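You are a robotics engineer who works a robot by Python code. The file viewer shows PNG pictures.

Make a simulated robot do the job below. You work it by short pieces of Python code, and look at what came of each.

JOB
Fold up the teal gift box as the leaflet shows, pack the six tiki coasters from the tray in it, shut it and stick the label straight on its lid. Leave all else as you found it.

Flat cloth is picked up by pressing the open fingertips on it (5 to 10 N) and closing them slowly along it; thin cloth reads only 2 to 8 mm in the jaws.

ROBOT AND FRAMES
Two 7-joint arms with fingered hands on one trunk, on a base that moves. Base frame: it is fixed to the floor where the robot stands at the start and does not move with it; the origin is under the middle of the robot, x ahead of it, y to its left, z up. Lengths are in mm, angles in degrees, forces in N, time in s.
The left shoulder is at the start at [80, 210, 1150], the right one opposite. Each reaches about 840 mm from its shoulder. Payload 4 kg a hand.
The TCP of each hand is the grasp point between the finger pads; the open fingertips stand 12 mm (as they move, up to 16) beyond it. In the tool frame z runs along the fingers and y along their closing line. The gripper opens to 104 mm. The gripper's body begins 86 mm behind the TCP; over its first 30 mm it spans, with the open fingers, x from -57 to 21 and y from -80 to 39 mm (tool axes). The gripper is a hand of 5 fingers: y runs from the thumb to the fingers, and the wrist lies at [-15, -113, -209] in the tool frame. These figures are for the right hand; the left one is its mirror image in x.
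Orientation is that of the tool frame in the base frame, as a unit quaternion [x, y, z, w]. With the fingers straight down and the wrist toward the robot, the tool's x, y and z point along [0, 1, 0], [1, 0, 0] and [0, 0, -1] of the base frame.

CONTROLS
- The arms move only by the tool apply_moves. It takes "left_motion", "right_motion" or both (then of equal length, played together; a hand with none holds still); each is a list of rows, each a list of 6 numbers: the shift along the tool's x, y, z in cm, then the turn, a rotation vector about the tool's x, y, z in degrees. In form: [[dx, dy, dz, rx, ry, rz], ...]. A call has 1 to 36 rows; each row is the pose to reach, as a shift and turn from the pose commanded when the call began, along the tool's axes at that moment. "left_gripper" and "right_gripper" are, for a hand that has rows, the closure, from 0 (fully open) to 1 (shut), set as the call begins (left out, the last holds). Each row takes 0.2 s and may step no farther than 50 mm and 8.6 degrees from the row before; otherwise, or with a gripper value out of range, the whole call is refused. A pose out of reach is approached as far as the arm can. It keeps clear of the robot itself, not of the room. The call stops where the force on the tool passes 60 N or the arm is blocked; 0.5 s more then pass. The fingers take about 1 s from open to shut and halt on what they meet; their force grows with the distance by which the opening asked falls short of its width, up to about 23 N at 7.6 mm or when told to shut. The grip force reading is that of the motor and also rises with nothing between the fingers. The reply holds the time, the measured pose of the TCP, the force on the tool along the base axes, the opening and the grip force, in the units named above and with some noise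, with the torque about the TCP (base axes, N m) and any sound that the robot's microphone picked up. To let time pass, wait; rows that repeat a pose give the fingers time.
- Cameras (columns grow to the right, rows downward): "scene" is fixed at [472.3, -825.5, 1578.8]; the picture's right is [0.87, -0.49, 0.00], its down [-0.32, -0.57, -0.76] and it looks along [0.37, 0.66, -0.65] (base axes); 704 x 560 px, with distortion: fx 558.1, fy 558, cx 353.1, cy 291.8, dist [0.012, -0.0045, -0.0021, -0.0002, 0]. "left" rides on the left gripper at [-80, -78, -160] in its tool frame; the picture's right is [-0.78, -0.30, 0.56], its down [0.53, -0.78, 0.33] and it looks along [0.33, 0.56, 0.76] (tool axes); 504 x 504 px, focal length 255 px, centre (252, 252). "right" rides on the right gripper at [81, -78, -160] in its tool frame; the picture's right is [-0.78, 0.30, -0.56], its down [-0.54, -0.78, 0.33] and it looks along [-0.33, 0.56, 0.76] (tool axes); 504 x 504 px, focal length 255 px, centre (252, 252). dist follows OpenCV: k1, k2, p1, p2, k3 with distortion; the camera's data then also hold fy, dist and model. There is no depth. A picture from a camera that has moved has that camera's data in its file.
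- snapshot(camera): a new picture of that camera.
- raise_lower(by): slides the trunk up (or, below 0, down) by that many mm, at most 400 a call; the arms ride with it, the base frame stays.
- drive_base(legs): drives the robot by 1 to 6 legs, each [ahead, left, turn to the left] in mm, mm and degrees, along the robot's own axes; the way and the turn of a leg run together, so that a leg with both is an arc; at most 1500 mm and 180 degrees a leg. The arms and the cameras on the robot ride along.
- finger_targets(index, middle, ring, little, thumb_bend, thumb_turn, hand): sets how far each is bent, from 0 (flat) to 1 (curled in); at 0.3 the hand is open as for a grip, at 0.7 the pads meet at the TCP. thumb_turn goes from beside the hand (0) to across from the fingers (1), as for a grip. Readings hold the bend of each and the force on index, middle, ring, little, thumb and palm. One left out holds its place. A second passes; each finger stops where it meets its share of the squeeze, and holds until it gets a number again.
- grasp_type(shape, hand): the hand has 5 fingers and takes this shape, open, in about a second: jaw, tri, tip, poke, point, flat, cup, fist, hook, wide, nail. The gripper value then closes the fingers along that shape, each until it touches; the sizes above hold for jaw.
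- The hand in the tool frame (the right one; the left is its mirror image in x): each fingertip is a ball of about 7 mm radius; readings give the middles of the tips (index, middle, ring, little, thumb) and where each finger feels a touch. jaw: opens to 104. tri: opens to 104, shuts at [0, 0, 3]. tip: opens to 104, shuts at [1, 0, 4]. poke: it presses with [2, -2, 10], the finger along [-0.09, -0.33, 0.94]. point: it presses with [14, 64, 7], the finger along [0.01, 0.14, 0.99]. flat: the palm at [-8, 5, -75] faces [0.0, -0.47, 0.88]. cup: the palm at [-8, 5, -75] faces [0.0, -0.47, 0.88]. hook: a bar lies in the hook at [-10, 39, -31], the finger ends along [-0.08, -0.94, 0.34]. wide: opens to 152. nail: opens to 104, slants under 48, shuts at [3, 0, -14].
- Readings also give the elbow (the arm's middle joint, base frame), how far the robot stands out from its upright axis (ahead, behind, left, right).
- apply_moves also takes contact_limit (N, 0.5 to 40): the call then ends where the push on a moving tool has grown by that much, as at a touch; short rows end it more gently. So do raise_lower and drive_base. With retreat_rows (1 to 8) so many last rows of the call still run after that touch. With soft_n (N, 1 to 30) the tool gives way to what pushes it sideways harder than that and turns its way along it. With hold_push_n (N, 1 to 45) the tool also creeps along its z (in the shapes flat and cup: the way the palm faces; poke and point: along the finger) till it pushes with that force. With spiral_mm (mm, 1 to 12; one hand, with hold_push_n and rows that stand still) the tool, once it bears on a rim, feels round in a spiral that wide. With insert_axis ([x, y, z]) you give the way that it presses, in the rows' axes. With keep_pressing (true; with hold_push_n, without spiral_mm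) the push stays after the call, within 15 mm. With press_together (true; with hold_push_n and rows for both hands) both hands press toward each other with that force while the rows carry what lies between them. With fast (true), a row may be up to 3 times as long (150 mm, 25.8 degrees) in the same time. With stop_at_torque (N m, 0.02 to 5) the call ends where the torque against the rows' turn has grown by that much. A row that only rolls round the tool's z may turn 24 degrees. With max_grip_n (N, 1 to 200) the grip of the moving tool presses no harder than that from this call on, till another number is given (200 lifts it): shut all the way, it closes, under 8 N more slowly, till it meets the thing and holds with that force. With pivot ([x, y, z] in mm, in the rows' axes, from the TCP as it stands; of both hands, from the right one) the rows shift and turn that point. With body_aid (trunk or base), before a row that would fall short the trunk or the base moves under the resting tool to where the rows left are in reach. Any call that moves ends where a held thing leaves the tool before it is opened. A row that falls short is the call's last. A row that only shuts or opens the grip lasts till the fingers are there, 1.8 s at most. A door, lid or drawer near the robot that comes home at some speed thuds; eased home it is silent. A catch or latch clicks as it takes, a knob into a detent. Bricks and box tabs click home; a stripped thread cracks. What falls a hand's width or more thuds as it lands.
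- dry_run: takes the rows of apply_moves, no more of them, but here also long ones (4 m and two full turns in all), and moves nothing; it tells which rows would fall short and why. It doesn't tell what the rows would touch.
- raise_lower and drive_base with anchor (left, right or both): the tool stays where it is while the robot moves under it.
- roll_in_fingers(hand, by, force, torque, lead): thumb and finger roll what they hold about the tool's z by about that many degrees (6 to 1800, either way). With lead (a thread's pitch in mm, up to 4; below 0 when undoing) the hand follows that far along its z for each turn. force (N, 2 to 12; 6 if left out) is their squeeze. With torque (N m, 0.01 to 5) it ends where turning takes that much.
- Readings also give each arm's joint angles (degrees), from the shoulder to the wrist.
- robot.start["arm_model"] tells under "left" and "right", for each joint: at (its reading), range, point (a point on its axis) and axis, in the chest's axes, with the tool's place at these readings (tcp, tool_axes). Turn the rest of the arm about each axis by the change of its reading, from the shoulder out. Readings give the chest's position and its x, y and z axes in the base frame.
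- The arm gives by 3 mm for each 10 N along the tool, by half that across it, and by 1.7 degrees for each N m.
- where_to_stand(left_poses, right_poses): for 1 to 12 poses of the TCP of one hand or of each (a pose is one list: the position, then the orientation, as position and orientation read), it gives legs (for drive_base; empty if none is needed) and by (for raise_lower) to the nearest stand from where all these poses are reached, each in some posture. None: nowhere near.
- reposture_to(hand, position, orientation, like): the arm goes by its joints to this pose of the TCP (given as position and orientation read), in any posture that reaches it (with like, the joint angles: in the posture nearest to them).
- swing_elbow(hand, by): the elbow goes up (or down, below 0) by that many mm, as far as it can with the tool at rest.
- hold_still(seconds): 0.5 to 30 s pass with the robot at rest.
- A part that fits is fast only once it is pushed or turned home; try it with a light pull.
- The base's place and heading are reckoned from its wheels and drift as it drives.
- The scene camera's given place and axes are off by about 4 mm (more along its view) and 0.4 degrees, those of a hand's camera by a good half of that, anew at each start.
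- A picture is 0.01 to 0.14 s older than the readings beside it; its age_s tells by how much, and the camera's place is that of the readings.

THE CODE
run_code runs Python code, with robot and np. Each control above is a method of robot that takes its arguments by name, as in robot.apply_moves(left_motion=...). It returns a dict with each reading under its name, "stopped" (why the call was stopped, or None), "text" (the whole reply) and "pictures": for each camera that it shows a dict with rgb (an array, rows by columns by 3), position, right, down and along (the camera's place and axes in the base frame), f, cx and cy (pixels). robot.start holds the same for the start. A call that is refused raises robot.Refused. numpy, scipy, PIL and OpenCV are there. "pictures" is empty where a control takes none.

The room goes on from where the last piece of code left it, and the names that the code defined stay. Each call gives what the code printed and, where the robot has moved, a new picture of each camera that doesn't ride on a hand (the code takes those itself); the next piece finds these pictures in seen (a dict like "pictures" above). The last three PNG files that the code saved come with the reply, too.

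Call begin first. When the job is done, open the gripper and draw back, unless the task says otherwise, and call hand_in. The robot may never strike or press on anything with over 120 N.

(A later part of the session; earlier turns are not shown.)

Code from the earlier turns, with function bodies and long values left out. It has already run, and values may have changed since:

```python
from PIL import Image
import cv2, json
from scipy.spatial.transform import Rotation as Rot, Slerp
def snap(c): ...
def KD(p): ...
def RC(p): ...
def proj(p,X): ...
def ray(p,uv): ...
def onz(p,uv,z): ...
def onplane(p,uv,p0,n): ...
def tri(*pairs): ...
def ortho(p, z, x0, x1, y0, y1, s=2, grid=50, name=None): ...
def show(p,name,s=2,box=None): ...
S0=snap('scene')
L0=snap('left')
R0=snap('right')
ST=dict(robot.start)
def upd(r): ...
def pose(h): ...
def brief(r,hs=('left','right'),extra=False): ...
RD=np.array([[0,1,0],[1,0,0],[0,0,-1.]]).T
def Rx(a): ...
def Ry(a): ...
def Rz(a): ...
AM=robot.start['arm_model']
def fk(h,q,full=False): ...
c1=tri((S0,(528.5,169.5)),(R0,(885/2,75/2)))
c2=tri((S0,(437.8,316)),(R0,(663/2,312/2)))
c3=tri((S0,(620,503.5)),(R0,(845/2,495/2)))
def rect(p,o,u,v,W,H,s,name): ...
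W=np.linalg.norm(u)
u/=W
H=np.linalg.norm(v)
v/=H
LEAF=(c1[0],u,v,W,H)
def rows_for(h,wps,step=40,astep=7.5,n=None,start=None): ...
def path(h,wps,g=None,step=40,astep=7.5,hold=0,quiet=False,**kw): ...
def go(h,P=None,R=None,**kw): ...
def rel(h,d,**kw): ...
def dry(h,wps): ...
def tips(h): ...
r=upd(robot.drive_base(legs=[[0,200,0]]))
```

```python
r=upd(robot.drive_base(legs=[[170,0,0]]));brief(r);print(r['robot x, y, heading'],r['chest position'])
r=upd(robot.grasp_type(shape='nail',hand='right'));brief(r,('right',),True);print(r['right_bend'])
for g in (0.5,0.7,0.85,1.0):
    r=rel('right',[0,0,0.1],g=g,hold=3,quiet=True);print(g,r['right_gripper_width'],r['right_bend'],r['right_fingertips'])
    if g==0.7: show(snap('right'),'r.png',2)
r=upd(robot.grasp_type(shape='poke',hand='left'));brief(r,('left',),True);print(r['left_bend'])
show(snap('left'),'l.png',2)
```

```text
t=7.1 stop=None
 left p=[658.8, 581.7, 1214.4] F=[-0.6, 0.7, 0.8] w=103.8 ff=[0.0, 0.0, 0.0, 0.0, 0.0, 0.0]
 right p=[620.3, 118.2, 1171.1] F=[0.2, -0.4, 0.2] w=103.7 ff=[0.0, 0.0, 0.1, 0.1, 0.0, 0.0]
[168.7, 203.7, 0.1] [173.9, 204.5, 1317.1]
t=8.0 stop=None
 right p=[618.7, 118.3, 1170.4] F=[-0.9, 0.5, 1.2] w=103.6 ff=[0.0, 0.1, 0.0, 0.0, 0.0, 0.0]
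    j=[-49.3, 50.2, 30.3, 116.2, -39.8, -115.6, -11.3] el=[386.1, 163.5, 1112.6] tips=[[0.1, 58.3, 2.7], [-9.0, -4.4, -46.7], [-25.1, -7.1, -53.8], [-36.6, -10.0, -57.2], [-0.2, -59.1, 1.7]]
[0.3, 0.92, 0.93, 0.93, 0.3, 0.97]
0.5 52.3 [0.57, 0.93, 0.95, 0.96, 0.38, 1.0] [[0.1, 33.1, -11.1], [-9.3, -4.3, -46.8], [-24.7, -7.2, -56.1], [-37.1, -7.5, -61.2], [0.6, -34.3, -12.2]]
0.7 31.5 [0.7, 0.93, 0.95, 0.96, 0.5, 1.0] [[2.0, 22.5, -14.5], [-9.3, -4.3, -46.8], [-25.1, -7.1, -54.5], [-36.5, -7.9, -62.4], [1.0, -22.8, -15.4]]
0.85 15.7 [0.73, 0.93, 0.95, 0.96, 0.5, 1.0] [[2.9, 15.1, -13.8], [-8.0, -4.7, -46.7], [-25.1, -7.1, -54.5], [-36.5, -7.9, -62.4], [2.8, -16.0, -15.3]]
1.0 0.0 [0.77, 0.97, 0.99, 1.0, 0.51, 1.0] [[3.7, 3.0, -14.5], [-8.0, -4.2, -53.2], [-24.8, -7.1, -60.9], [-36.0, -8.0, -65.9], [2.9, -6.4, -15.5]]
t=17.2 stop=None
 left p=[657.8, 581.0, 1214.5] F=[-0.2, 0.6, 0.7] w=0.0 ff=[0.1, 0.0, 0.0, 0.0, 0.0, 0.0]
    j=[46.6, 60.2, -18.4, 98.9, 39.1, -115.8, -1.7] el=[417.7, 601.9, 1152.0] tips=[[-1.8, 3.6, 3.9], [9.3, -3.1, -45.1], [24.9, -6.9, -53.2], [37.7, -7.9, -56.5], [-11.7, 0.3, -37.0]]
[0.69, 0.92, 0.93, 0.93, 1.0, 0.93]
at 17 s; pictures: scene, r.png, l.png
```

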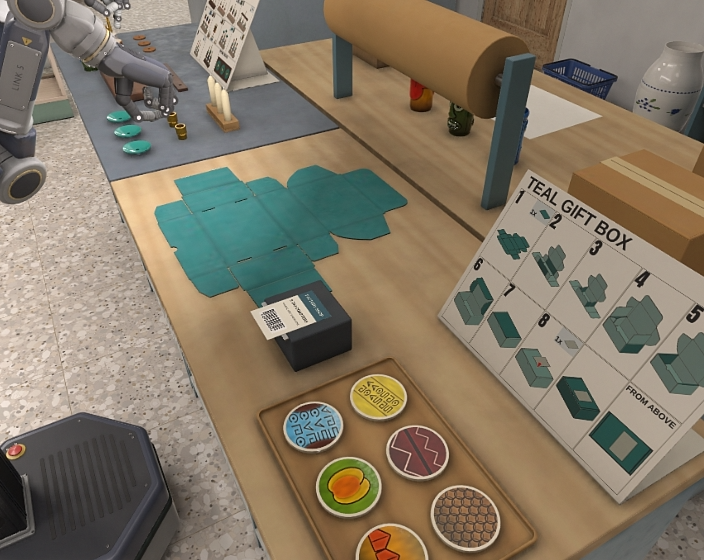

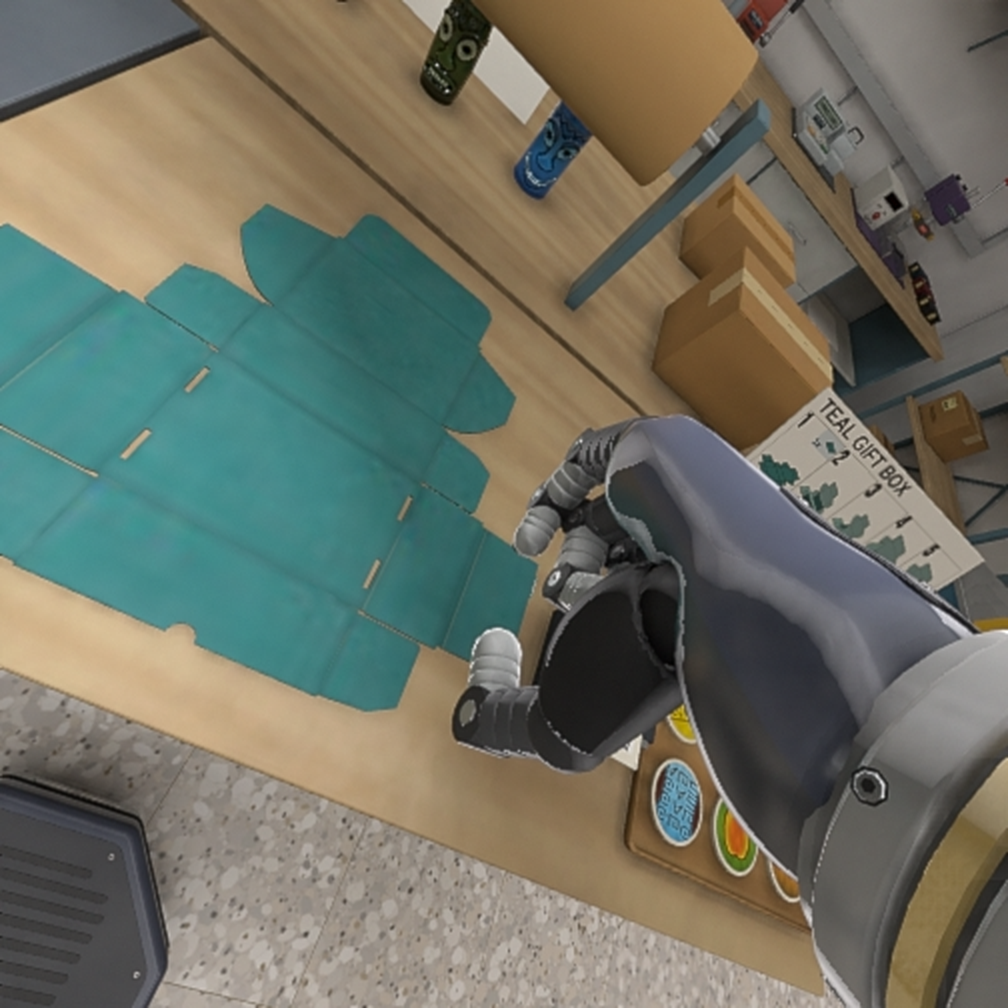

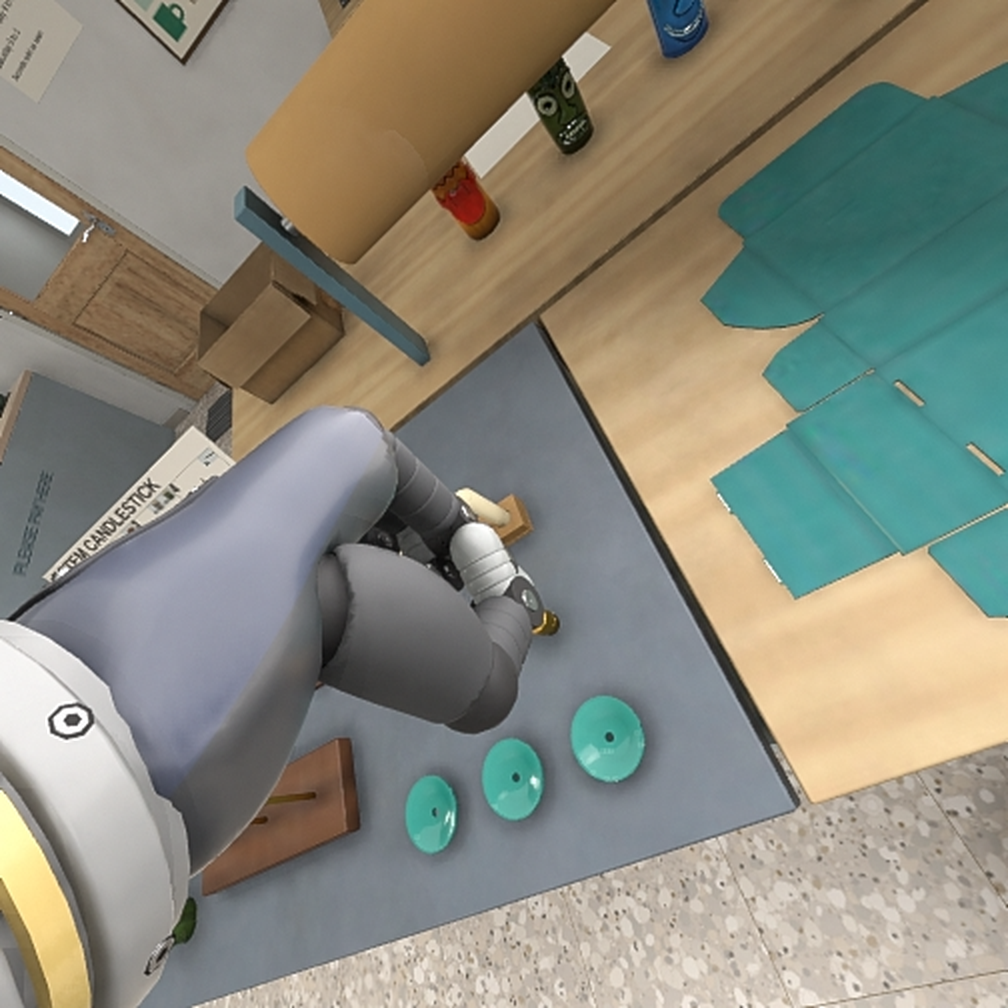

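```python
def both(wl,wr,step=40,astep=7.5,hold=0,quiet=False,gl=None,gr=None,**kw):
    # wl, wr: equally long lists of waypoints
    ns=[]
    pl=pose('left');pr=pose('right')
    for a,b in zip(wl,wr):
        k=1
        na=(np.array(a[0],float) if a[0] is not None else pl[0],a[1] if a[1] is not None else pl[1])
        nb=(np.array(b[0],float) if b[0] is not None else pr[0],b[1] if b[1] is not None else pr[1])
        for (p0,r0),(p1,r1) in((pl,na),(pr,nb)):
            k=max(k,int(np.ceil(np.linalg.norm(p1-p0)/step)),int(np.ceil(np.degrees(Rot.from_matrix(r0.T@r1).magnitude())/astep)))
        ns.append(k);pl,pr=na,nb
    rl=rows_for('left',wl,n=ns);rr=rows_for('right',wr,n=ns)
    rl+=[rl[-1]]*hold;rr+=[rr[-1]]*hold
    a=dict(left_motion=rl,right_motion=rr)
    if gl is not None:a['left_gripper']=gl
    if gr is not None:a['right_gripper']=gr
    r=upd(robot.apply_moves(**a,**kw))
    if not quiet or r['stopped']: brief(r)
    return r
def yaw(a): return Rz(a)@RD
r=both([([790,290,1000],yaw(-60))],[([610,130,1000],yaw(15))],gr=0.65);brief(r,extra=True)
L1=snap('left');R1=snap('right')
show(R1,'r.png',2);show(L1,'l.png',2)
a=ortho(L1,859,530,1000,-100,520,s=1.5);b=ortho(R1,859,530,1000,-100,520,s=1.5)
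Image.fromarray(np.vstack([a,b])).save('o.png')
```

```text
t=20.5 stop=None
 left p=[790.9, 288.2, 1000.5] F=[0.5, 0.8, -0.5] w=0.0 ff=[0.1, 0.0, 0.0, 0.0, 0.1, 0.0]
 right p=[611.5, 129.1, 998.5] F=[0.0, 0.4, -0.2] w=35.7 ff=[0.0, 0.0, 0.1, 0.0, 0.1, 0.0]
  # left joints allow a turn about the tool's z of: [40.0, -150.0]
  # right joints allow a turn about the tool's z of: [200.0, -70.0]
t=20.5 stop=None
 left p=[790.9, 288.2, 1000.5] F=[0.5, 0.8, -0.5] w=0.0 ff=[0.1, 0.0, 0.0, 0.0, 0.1, 0.0]
    j=[17.0, 55.1, -41.9, 57.6, 58.6, -74.3, -42.6] el=[471.0, 494.6, 1134.7] tips=[[-1.7, 1.0, 3.7], [8.2, -3.2, -46.1], [25.1, -7.5, -55.7], [37.3, -8.4, -62.5], [-5.5, -2.6, -41.0]]
 right p=[611.5, 129.1, 998.5] F=[0.0, 0.4, -0.2] w=35.7 ff=[0.0, 0.0, 0.1, 0.0, 0.1, 0.0]
    j=[-73.6, 21.1, 63.2, 114.4, -12.9, -86.3, -12.8] el=[259.5, 93.5, 1034.8] tips=[[2.0, 26.2, -13.1], [-8.8, -4.4, -47.2], [-25.5, -6.8, -55.9], [-35.6, -8.5, -61.6], [1.3, -25.9, -14.5]]
  # left joints allow a turn about the tool's z of: [40.0, -150.0]
  # right joints allow a turn about the tool's z of: [200.0, -70.0]
at 20 s; pictures: scene, r.png, l.png, o.png
```

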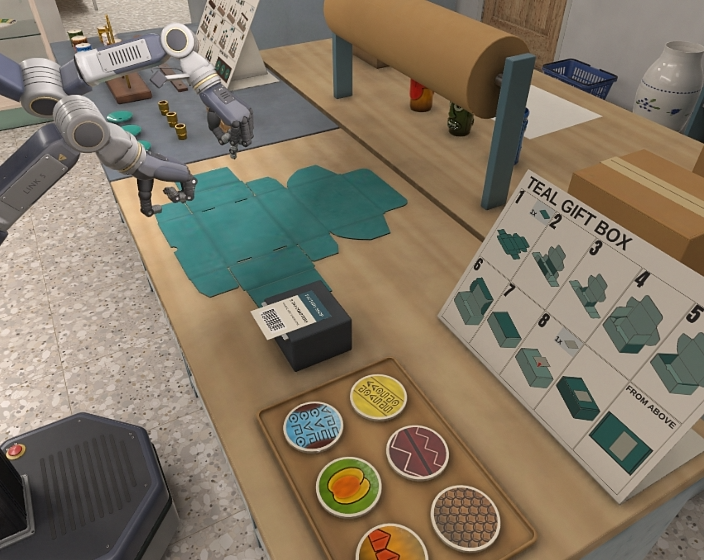

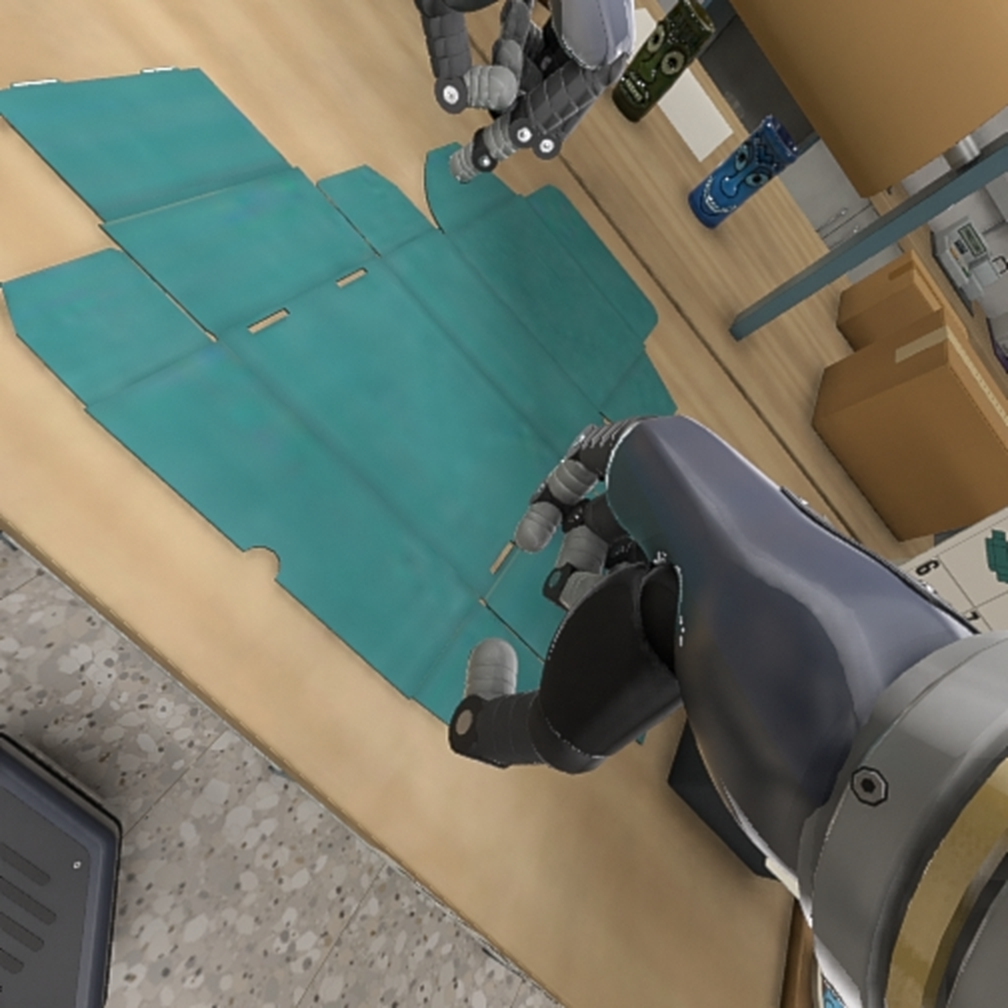

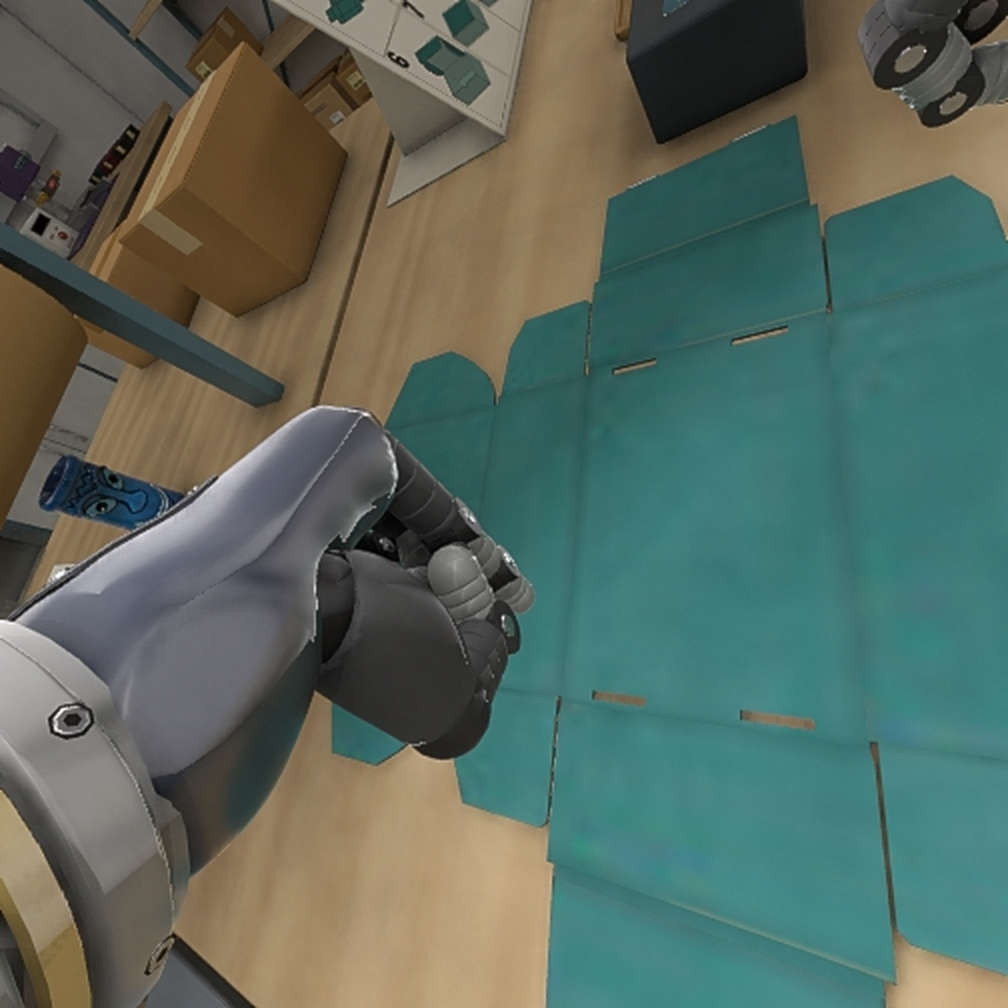

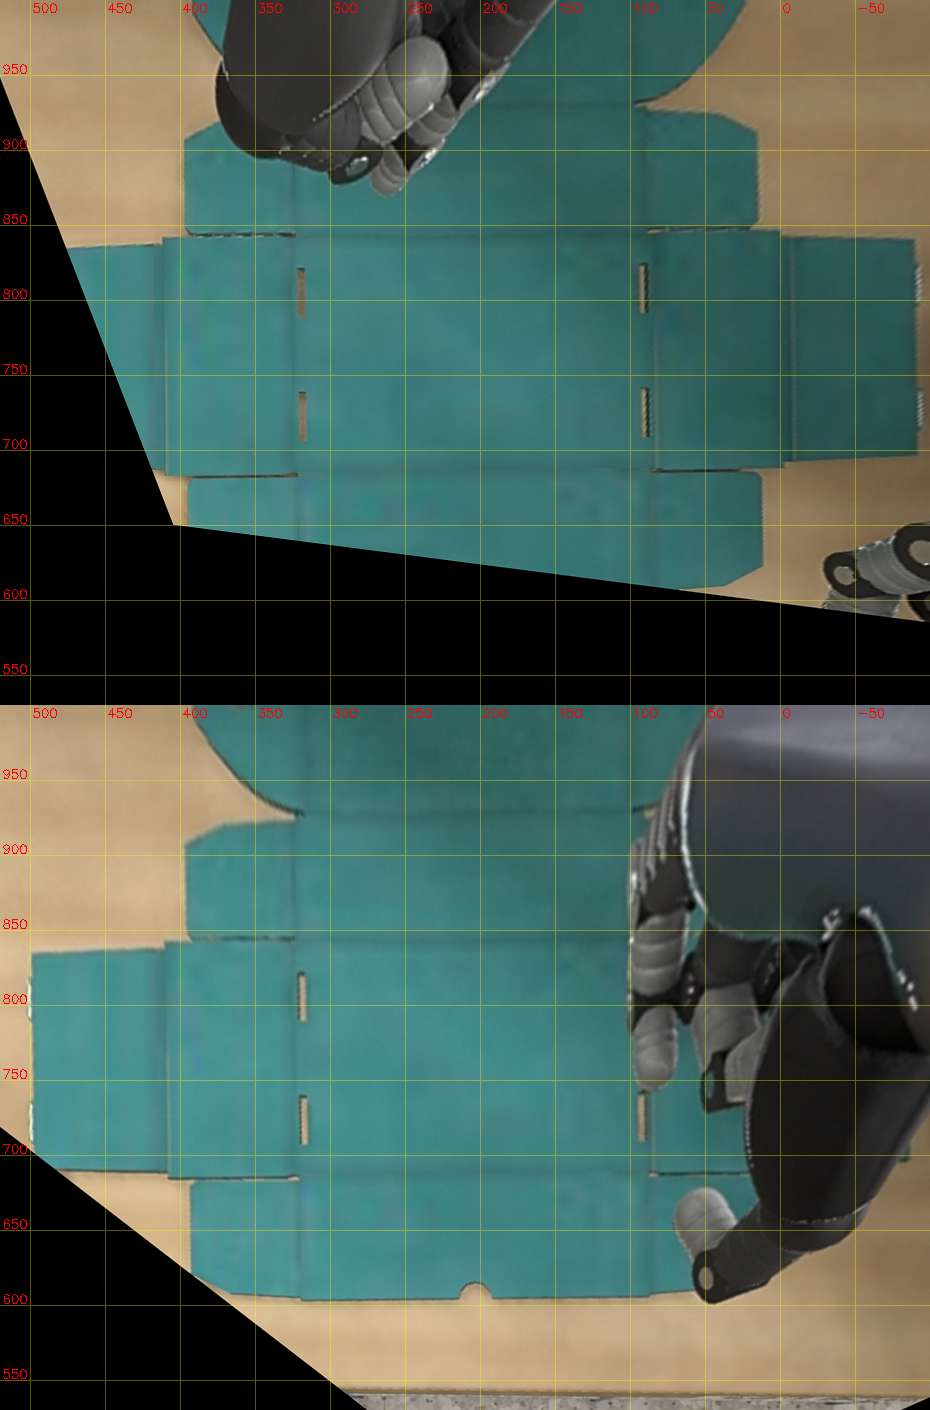

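```python
r=go('left',[785,285,885],yaw(-60),quiet=True)
r=go('left',[785,285,860],step=4,contact_limit=3)
print(tips('left')[0])
r=rel('left',[0,0,0.01],hold=6,hold_push_n=10,keep_pressing=True);print(tips('left')[0])
# right: thumb nail, tilt so that the index is lifted
Rr=yaw(10)@Rx(-12)
print(Rr.round(2))
def tcp_for(h,i,X,R): return np.array(X,float)-R@np.array(ST[h+'_fingertips'][i])
P=tcp_for('right',4,[583,140,885],Rr)
r=go('right',P,Rr,quiet=True);print(tips('right'))
r=rel('right',[0,0,-28],step=3,contact_limit=2);print(tips('right'))
show(snap('right'),'r.png',2)
```

```text
t=23.7 stop=stopped in row 5 (left hand): the force on the tool changed by as much as was asked; the commanded pose now lies on the row's line, as far along as the tool got
 left p=[784.5, 284.5, 874.4] F=[1.0, 0.3, 0.4] w=0.0 ff=[0.6, 0.0, 0.1, 0.1, 0.1, 0.1]
  # left_touch: [[-4.6, 3.2, 11.2], -, -, -, -]
  # left joints allow a turn about the tool's z of: [30.0, -140.0]
  # stopped in row 5 (left hand): the force on the tool changed by as much as was asked; the commanded pose now lies on the row's line, as far along as the tool got
[781.9 284.4 871.3]
t=25.6 stop=None
 left p=[784.8, 284.2, 874.1] F=[0.4, -3.0, 9.4] w=0.0 ff=[9.5, 0.1, 0.0, 0.0, 0.0, 0.0]
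  # left_mean force: [-0.44, -2.23, 8.75]
  # left_still pressing with: 10
  # left_touch: [[-4.9, 2.9, 11.0], -, -, -, -]
  # right_mean force: [-0.13, 0.11, -0.07]
  # left joints allow a turn about the tool's z of: [30.0, -140.0]
[783.6 281.9 871.5]
[[-0.17  0.96  0.2 ]
 [ 0.98  0.17  0.04]
 [ 0.    0.21 -0.98]]
[[633.4 150.7 895.2]
 [598.9 133.6 922.3]
 [597.7 116.5 930.3]
 [596.7 106.1 935.6]
 [583.1 141.1 885.8]]
t=30.0 stop=stopped in row 8 (right hand): the force on the tool changed by as much as was asked; the commanded pose now lies on the row's line, as far along as the tool got
 right p=[610.3, 146.1, 859.4] F=[-0.4, 1.1, 0.4] w=37.0 ff=[0.1, 0.0, 0.0, 0.1, 0.5, 0.1]
  # left_still pressing with: 10
  # left_touch: [[-6.5, -8.8, 7.4], -, -, -, -]
  # right_touch: [-, -, -, -, [-1.0, -49.3, -11.3]]
  # right joints allow a turn about the tool's z of: [190.0, -40.0]
  # stopped in row 8 (right hand): the force on the tool changed by as much as was asked; the commanded pose now lies on the row's line, as far along as the tool got
[[632.6 150.6 878.8]
 [598.1 135.1 904.7]
 [596.9 117.9 912.8]
 [595.9 107.5 918. ]
 [582.2 142.5 868.3]]
at 30 s; pictures: scene, r.png
```

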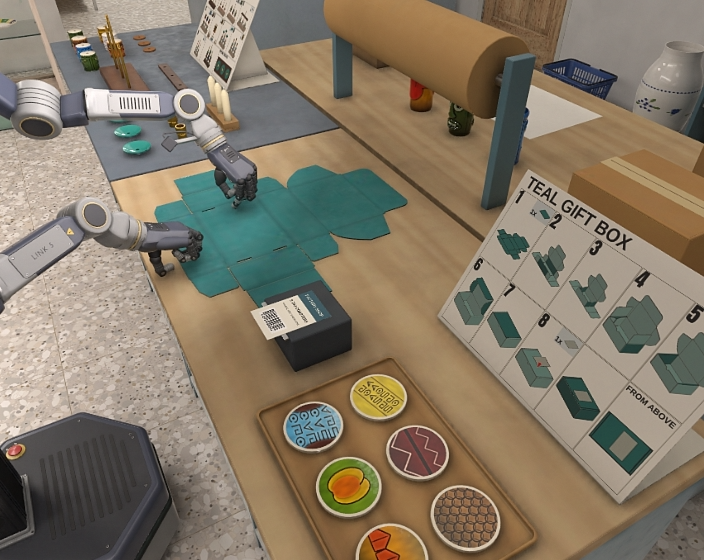

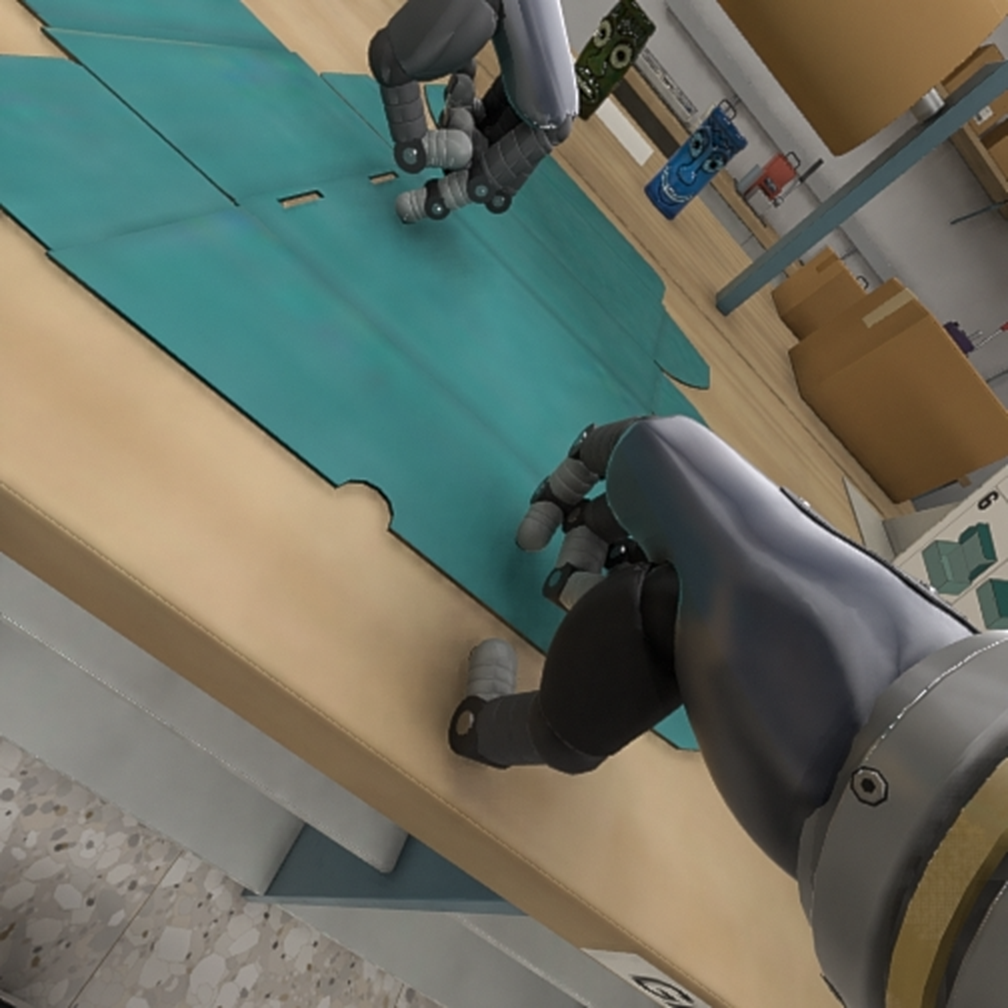

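```python
r=rel('right',[0,0,25],quiet=True)
r=upd(robot.finger_targets(hand='right',index=0.95));brief(r,('right',),True);print(r['right_bend'])
Rr=yaw(5)
r=go('right',tcp_for('right',4,[585,140,876],Rr),Rr,quiet=True);print(tips('right'))
r=rel('right',[0,0,-16],step=2,contact_limit=2);print(tips('right'))
def touch(h):
    P,R=pose(h);t=ST.get(h+'_touch')
    return t
print(repr(r.get('right_touch')))
```

```text
t=31.9 stop=None
 right p=[609.3, 146.6, 884.2] F=[-0.7, -0.3, 0.1] w=14.7 ff=[0.0, 0.0, 0.0, 0.0, 0.0, 0.0]
    j=[-86.6, -12.7, 49.2, 101.8, -17.9, -51.7, 37.7] el=[227.4, -87.9, 1027.8] tips=[[5.7, -1.0, -31.3], [-8.8, -4.4, -47.2], [-25.5, -6.8, -55.9], [-35.6, -8.5, -61.6], [1.0, -25.6, -15.5]]
  # left_mean force: [-2.78, -0.87, 10.72]
  # left_still pressing with: 10
  # left_touch: [[-6.4, -9.0, 7.1], -, -, -, -]
  # right_mean force: [-0.11, 0.37, 0.0]
[0.84, 0.93, 0.95, 0.96, 0.47, 1.0]
[[598.1 143.6 908.5]
 [607.4 131.  907.6]
 [606.4 114.2 916.4]
 [605.6 104.  922.1]
 [585.4 138.8 875.9]]
t=34.5 stop=stopped in row 6 (right hand): the force on the tool changed by as much as was asked; the commanded pose now lies on the row's line, as far along as the tool got
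 right p=[612.3, 138.7, 852.8] F=[-1.1, -1.0, 2.8] w=22.3 ff=[0.0, 0.0, 0.1, 0.0, 2.3, 0.0]
  # left_still pressing with: 10
  # left_touch: [[-6.6, -8.9, 7.2], -, -, -, -]
  # right_touch: [-, -, -, -, [0.4, -26.4, -7.1]]
  # right joints allow a turn about the tool's z of: [170.0, -180.0]
  # stopped in row 6 (right hand): the force on the tool changed by as much as was asked; the commanded pose now lies on the row's line, as far along as the tool got
[[599.6 142.9 902.3]
 [608.7 129.7 900. ]
 [607.7 112.9 908.8]
 [606.9 102.7 914.5]
 [586.7 137.5 868.3]]
[None, None, None, None, [0.4, -26.4, -7.1]]
at 34 s; pictures: scene
```

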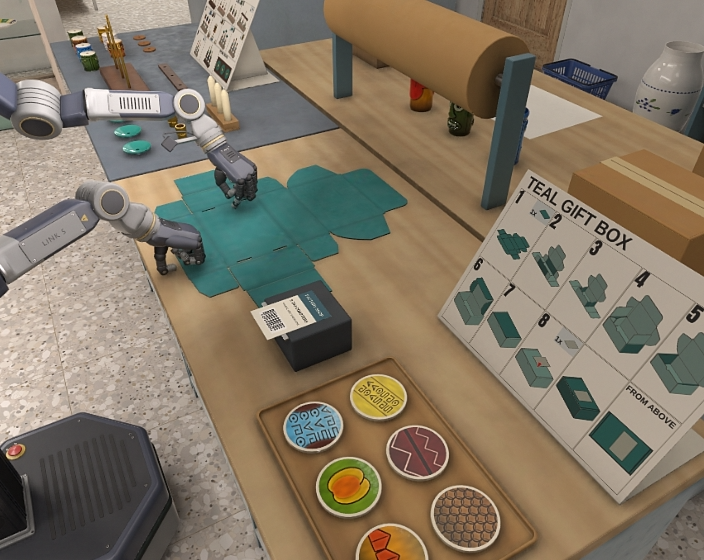

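```python
def W(h,t):
    P,R=pose(h);return None if t is None else (P+R@np.array(t)).round(1)
def st(h):
    print(h,'P',ST[h+'_position'],'F',ST.get(h+'_ft_force'),'ff',ST[h+'_finger forces'],'touch',[(i,t,list(W(h,t))) for i,t in enumerate(ST.get(h+'_touch') or []) if t is not None])
_upd=upd
def upd(r):
    for h in('left','right'):
        if h+'_position' in r: ST[h+'_touch']=None
    return _upd(r)
np.set_printoptions(legacy='1.25',suppress=True,linewidth=160)
for i in range(6):
    r=rel('right',[4,0,0],step=2,hold_push_n=2.5,quiet=True);st('right');print(tips('right')[4],r['left_ft_force'])
    if r['right_ft_force'][0]<-8: break
show(snap('right'),'r.png',2)
```

```text
right P [615.9, 137.9, 852.4] F [-1.6, -0.3, 4.4] ff [0.1, 0.0, 0.0, 0.1, 3.7, 0.0] touch [(4, [1.1, -25.6, -7.4], [590.3, 136.8, 859.8])]
[589.8 137.7 867.1] [-1.7, -1.4, 10.3]
right P [618.5, 139.0, 851.7] F [-1.4, 0.4, 2.8] ff [0.0, 0.1, 0.0, 0.1, 3.2, 0.1] touch [(4, [1.0, -25.4, -7.4], [593.1, 137.7, 859.1])]
[592.4 138.7 866.4] [-2.5, -1.6, 10.5]
right P [623.6, 139.7, 852.5] F [-0.2, 0.1, 2.3] ff [0.1, 0.0, 0.0, 0.1, 3.1, 0.1] touch [(4, [1.3, -26.4, -7.6], [597.2, 138.7, 860.1])]
[597.5 139.5 867.2] [-2.0, -1.8, 9.8]
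right P [627.6, 140.5, 852.9] F [-4.1, -1.0, 4.3] ff [0.0, 0.1, 0.1, 0.0, 6.4, 0.0] touch [(4, [0.1, -23.5, -6.8], [604.2, 138.6, 859.7])]
[600.7 140.8 868.1] [-0.5, 0.1, 9.8]
right P [630.1, 138.2, 854.5] F [-4.2, -0.6, 2.9] ff [0.0, 0.0, 0.0, 0.1, 5.6, 0.0] touch [(4, [-0.1, -21.8, -7.1], [608.4, 136.2, 861.6])]
[603.  138.  868.4] [1.8, 0.6, 10.4]
right P [634.2, 139.7, 852.9] F [-4.0, -0.1, 1.9] ff [0.0, 0.0, 0.1, 0.0, 5.6, 0.0] touch [(4, [-0.9, -23.3, -7.5], [611.1, 136.8, 860.4])]
[605.9 138.2 867. ] [0.7, 0.6, 11.2]
at 39 s; pictures: scene, r.png
```

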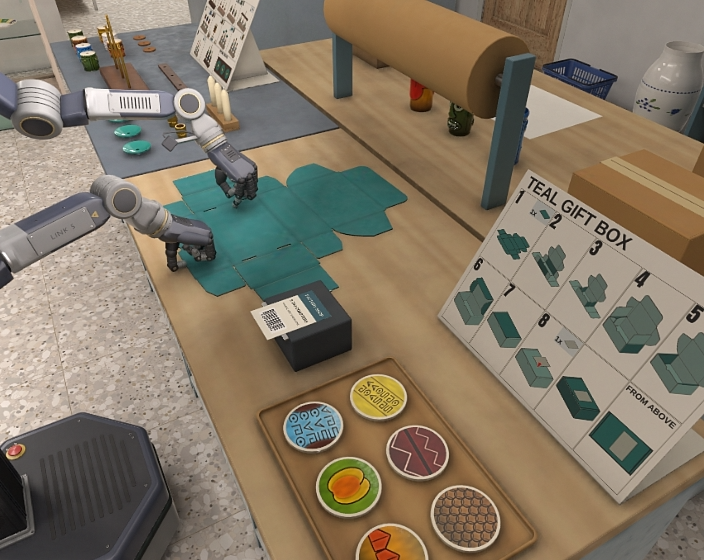

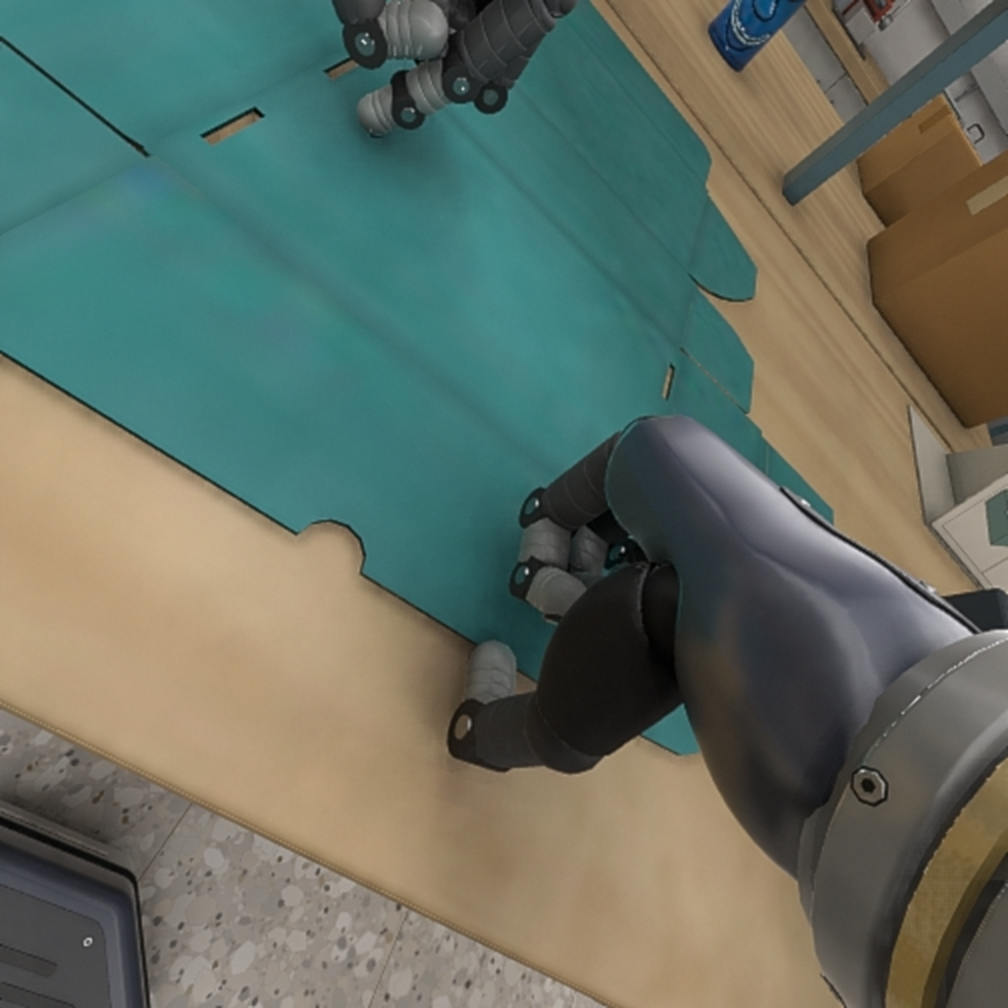

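```python
r=rel('right',[-15,0,8],quiet=True)
def probe(h,i,X,R,f=3):
    go(h,tcp_for(h,i,np.array(X)+[0,0,6],R),R,quiet=True)
    rows=rows_for(h,[(pose(h)[0]+[0,0,-14],None)],step=2)
    r=upd(robot.apply_moves(**{h+'_motion':rows},contact_limit=f))
    ts=[];tp=[]
    for k in range(4):
        r=upd(robot.hold_still(seconds=0.5))
        t=(r.get(h+'_touch') or [None]*5)[i]
        if t is not None: ts.append(t)
        tp.append(r[h+'_fingertips'][i])
    P,R=pose(h)
    tp=np.mean(tp,0)
    if ts:
        t=np.mean(ts,0);print('touch',t.round(1),'tip',tp.round(1),'d tool',(t-tp).round(1),'d world',(R@(t-tp)).round(1),'tipz',(P+R@tp).round(1),'f',r[h+'_finger forces'][i])
    else: print('no touch',(P+R@tp).round(1))
    rel(h,[0,0,8],quiet=True)
for a in (0,10,20,30,40):
    print(a,end=' ');probe('right',4,[580,140,868],yaw(5)@Rx(a))
```

```text
0 touch [  1.  -26.   -8.4] tip [  1.1 -26.5 -15.1] d tool [-0.1  0.5  6.7] d world [ 0.5 -0.  -6.7] tipz [581.2 139.6 866.6] f 1.0
10 touch [ -1.9 -20.2  -7.6] tip [  0.9 -25.8 -16. ] d tool [-2.8  5.6  8.4] d world [ 4.3 -2.4 -9.3] tipz [582.2 138.5 869.3] f 0.3
20 no touch [582.4 140.6 877.3]
30 no touch [587.7 142.7 884.7]
40 no touch [594.  144.5 891.7]
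at 65 s; pictures: scene
```

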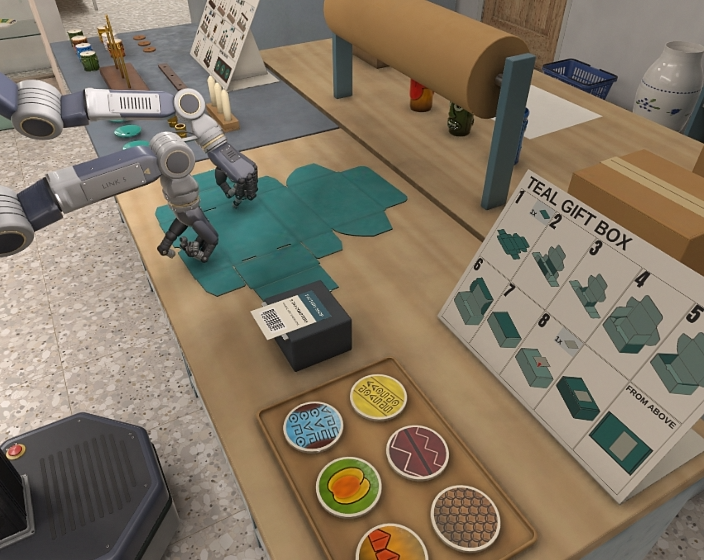

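```python
st('right');st('left')
r=path('right',[(pose('right')[0]+[0,0,30],None),([600,130,930],yaw(5)@Rx(6))],quiet=True)
r=rel('left',[0,0,50],quiet=True)
r=upd(robot.grasp_type(shape='jaw',hand='left'))
r=go('left',[785,250,885],yaw(-80),quiet=True)
r=rel('left',[0,0,-20],step=3,contact_limit=3,quiet=True)
r=rel('left',[0,0,0.01],hold=6,hold_push_n=14,keep_pressing=True,quiet=True);st('left')
L1=snap('left');R1=snap('right')
a=ortho(L1,862,530,1000,-100,520,s=1.5);b=ortho(R1,862,530,1000,-100,520,s=1.5)
Image.fromarray(np.vstack([a,b])).save('o.png')
```

```text
right P [604.7, 142.4, 869.3] F [0.4, -0.1, 0.2] ff [0.1, 0.0, 0.0, 0.0, 0.1, 0.0] touch []
left P [784.6, 289.1, 870.0] F [0.7, 1.0, 11.5] ff [11.1, 0.0, 0.0, 0.1, 0.1, 0.0] touch [(0, [-6.5, -7.9, 7.2], [775.1, 292.6, 862.7])]
t=71.1 stop=stopped in row 6 (left hand): the force on the tool changed by as much as was asked; the commanded pose now lies on the row's line, as far along as the tool got
 left p=[788.3, 249.3, 874.0] F=[0.5, 0.5, 0.1] w=98.1 ff=[0.1, 0.2, 0.1, 0.0, 0.1, 0.0]
  # left joints allow a turn about the tool's z of: [10.0, -150.0]
  # stopped in row 6 (left hand): the force on the tool changed by as much as was asked; the commanded pose now lies on the row's line, as far along as the tool got
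left P [787.8, 248.0, 872.7] F [-3.1, 3.0, 12.9] ff [0.0, 12.6, 0.1, 0.1, 1.0, 0.0] touch [(1, [8.1, 61.0, 11.9], [806.5, 189.1, 862.3]), (4, [0.5, -59.6, 7.9], [778.1, 306.6, 863.4])]
at 73 s; pictures: scene, o.png
```

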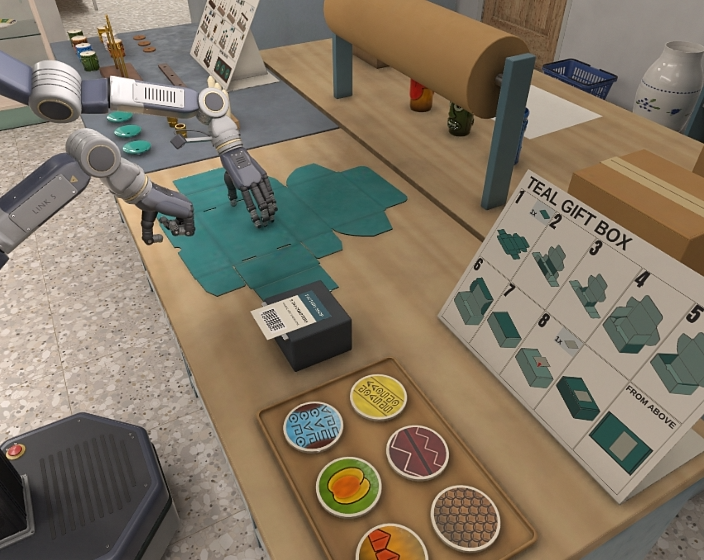

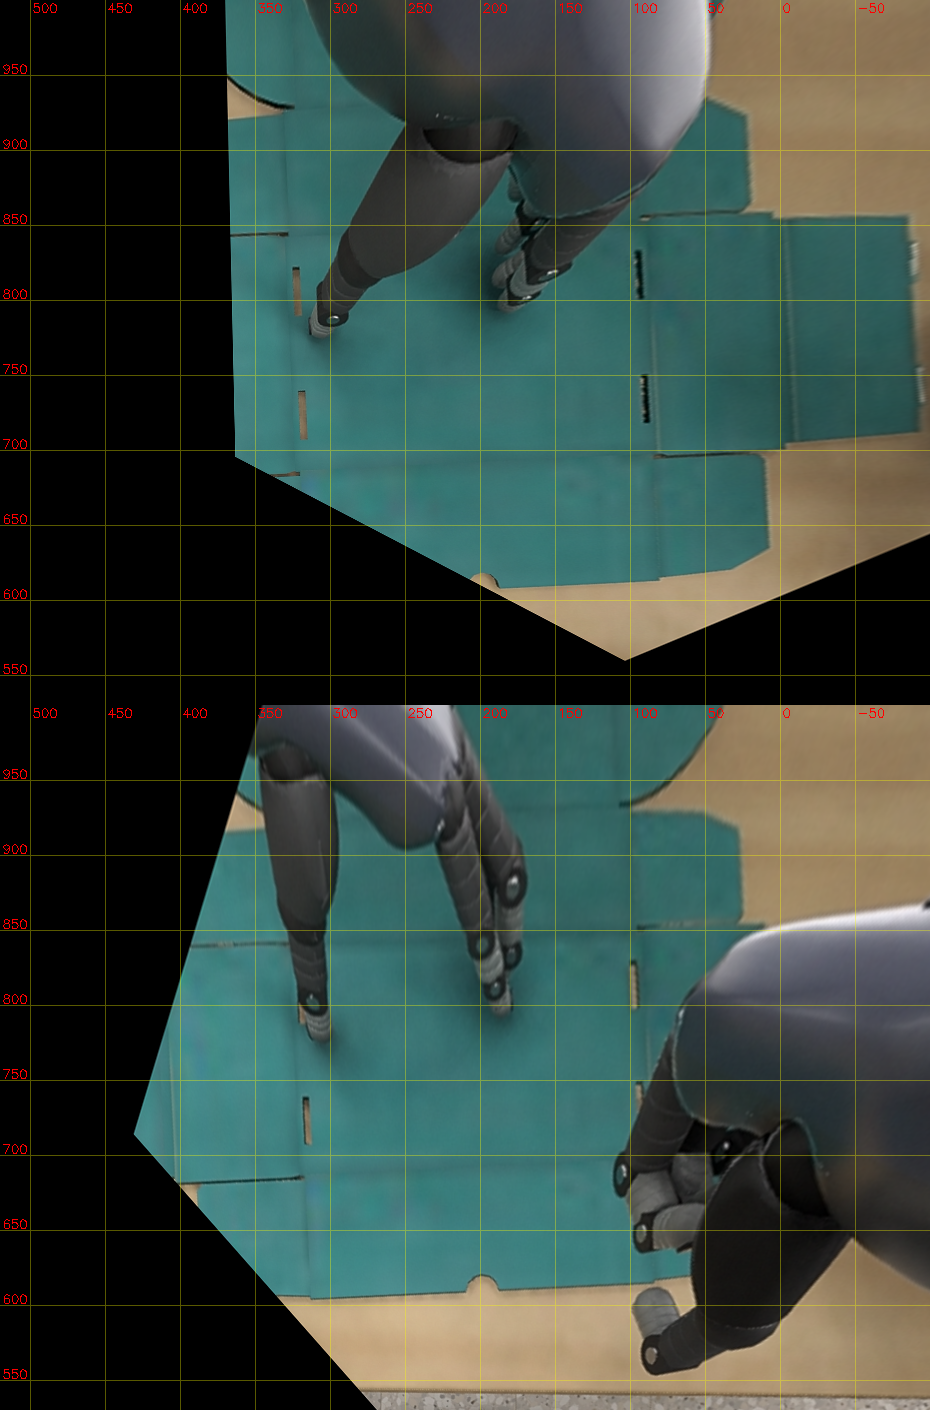

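```python
r=go('left',None,pose('left')[1]@Rx(-1.2),hold=4,hold_push_n=16,keep_pressing=True,quiet=True);st('left')
Rr=yaw(3)@Rx(7)
go('right',tcp_for('right',4,[592,168,875],Rr),Rr,quiet=True)
r=rel('right',[0,0,-12],step=2,contact_limit=2,quiet=True);st('right')
r=rel('right',[0,0,0.01],hold=3,hold_push_n=4,quiet=True);st('right')
for i in range(6):
    r=rel('right',[4,0,0],step=2,hold_push_n=4,quiet=True);st('right');print(tips('right')[4],r['left_ft_force'])
    if r['right_ft_force'][0]<-12: break
show(snap('right'),'r.png',2)
```

```text
left P [788.9, 245.6, 871.7] F [-0.5, -1.0, 16.2] ff [0.1, 6.9, 0.1, 0.1, 8.7, 0.0] touch [(1, [7.6, 63.0, 11.3], [807.1, 184.5, 862.1]), (4, [-3.4, -62.3, 7.9], [775.2, 306.3, 862.2])]
t=79.5 stop=stopped in row 5 (right hand): the force on the tool changed by as much as was asked; the commanded pose now lies on the row's line, as far along as the tool got
 right p=[616.8, 170.5, 848.7] F=[0.4, -0.2, 0.5] w=22.3 ff=[0.1, 0.0, 0.0, 0.1, 0.7, 0.1]
  # left_still pressing with: 16
  # left_touch: [-, [8.2, 62.7, 10.8], -, -, [-3.7, -64.3, 7.7]]
  # right_touch: [-, -, -, -, [-2.1, -19.8, -7.3]]
  # right joints allow a turn about the tool's z of: [140.0, -160.0]
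  # stopped in row 5 (right hand): the force on the tool changed by as much as was asked; the commanded pose now lies on the row's line, as far along as the tool got
right P [616.8, 170.5, 848.7] F [0.4, -0.2, 0.5] ff [0.1, 0.0, 0.0, 0.1, 0.7, 0.1] touch [(4, [-2.1, -19.8, -7.3], [598.2, 167.3, 858.4])]
right P [616.2, 169.0, 849.4] F [-0.5, -0.9, 4.7] ff [0.1, 0.0, 0.0, 0.0, 4.0, 0.0] touch [(4, [-2.2, -20.2, -8.7], [597.4, 165.7, 860.5])]
right P [621.1, 170.5, 849.5] F [-1.1, 0.2, 2.4] ff [0.0, 0.0, 0.1, 0.0, 3.0, 0.1] touch [(4, [-1.8, -19.9, -8.5], [602.5, 167.6, 860.4])]
[597.  170.  868.5] [-2.4, -1.8, 16.0]
right P [625.2, 169.3, 849.2] F [-2.2, 0.0, 4.7] ff [0.1, 0.1, 0.1, 0.1, 5.0, 0.1] touch [(4, [-2.2, -20.7, -8.3], [605.8, 165.9, 860.0])]
[601.1 168.8 868.2] [-0.9, -0.9, 15.8]
right P [628.7, 170.6, 849.0] F [-2.3, -0.7, 4.8] ff [0.0, 0.1, 0.1, 0.0, 5.0, 0.0] touch [(4, [-1.8, -19.9, -9.3], [610.2, 167.7, 860.7])]
[604.6 170.1 868. ] [-1.4, -1.2, 15.1]
right P [632.2, 170.3, 849.5] F [-5.9, -0.4, 6.5] ff [0.0, 0.0, 0.0, 0.0, 9.3, 0.0] touch [(4, [-1.2, -20.7, -9.5], [613.0, 168.0, 861.5])]
[607.3 170.6 867.7] [1.1, -0.9, 15.6]
right P [633.2, 170.6, 849.5] F [-9.0, -1.8, 6.9] ff [0.0, 0.0, 0.0, 0.0, 12.0, 0.0] touch [(4, [0.3, -23.4, -8.6], [611.1, 169.6, 861.0])]
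[606.8 170.9 867.7] [2.1, -0.9, 13.5]
right P [636.7, 169.8, 851.5] F [-10.6, -1.3, 8.9] ff [0.1, 0.1, 0.1, 0.1, 14.5, 0.1] touch [(4, [-0.4, -24.4, -9.2], [613.7, 168.1, 863.7])]
[609.3 168.5 869.1] [2.8, 1.4, 15.0]
at 86 s; pictures: scene, r.png
```

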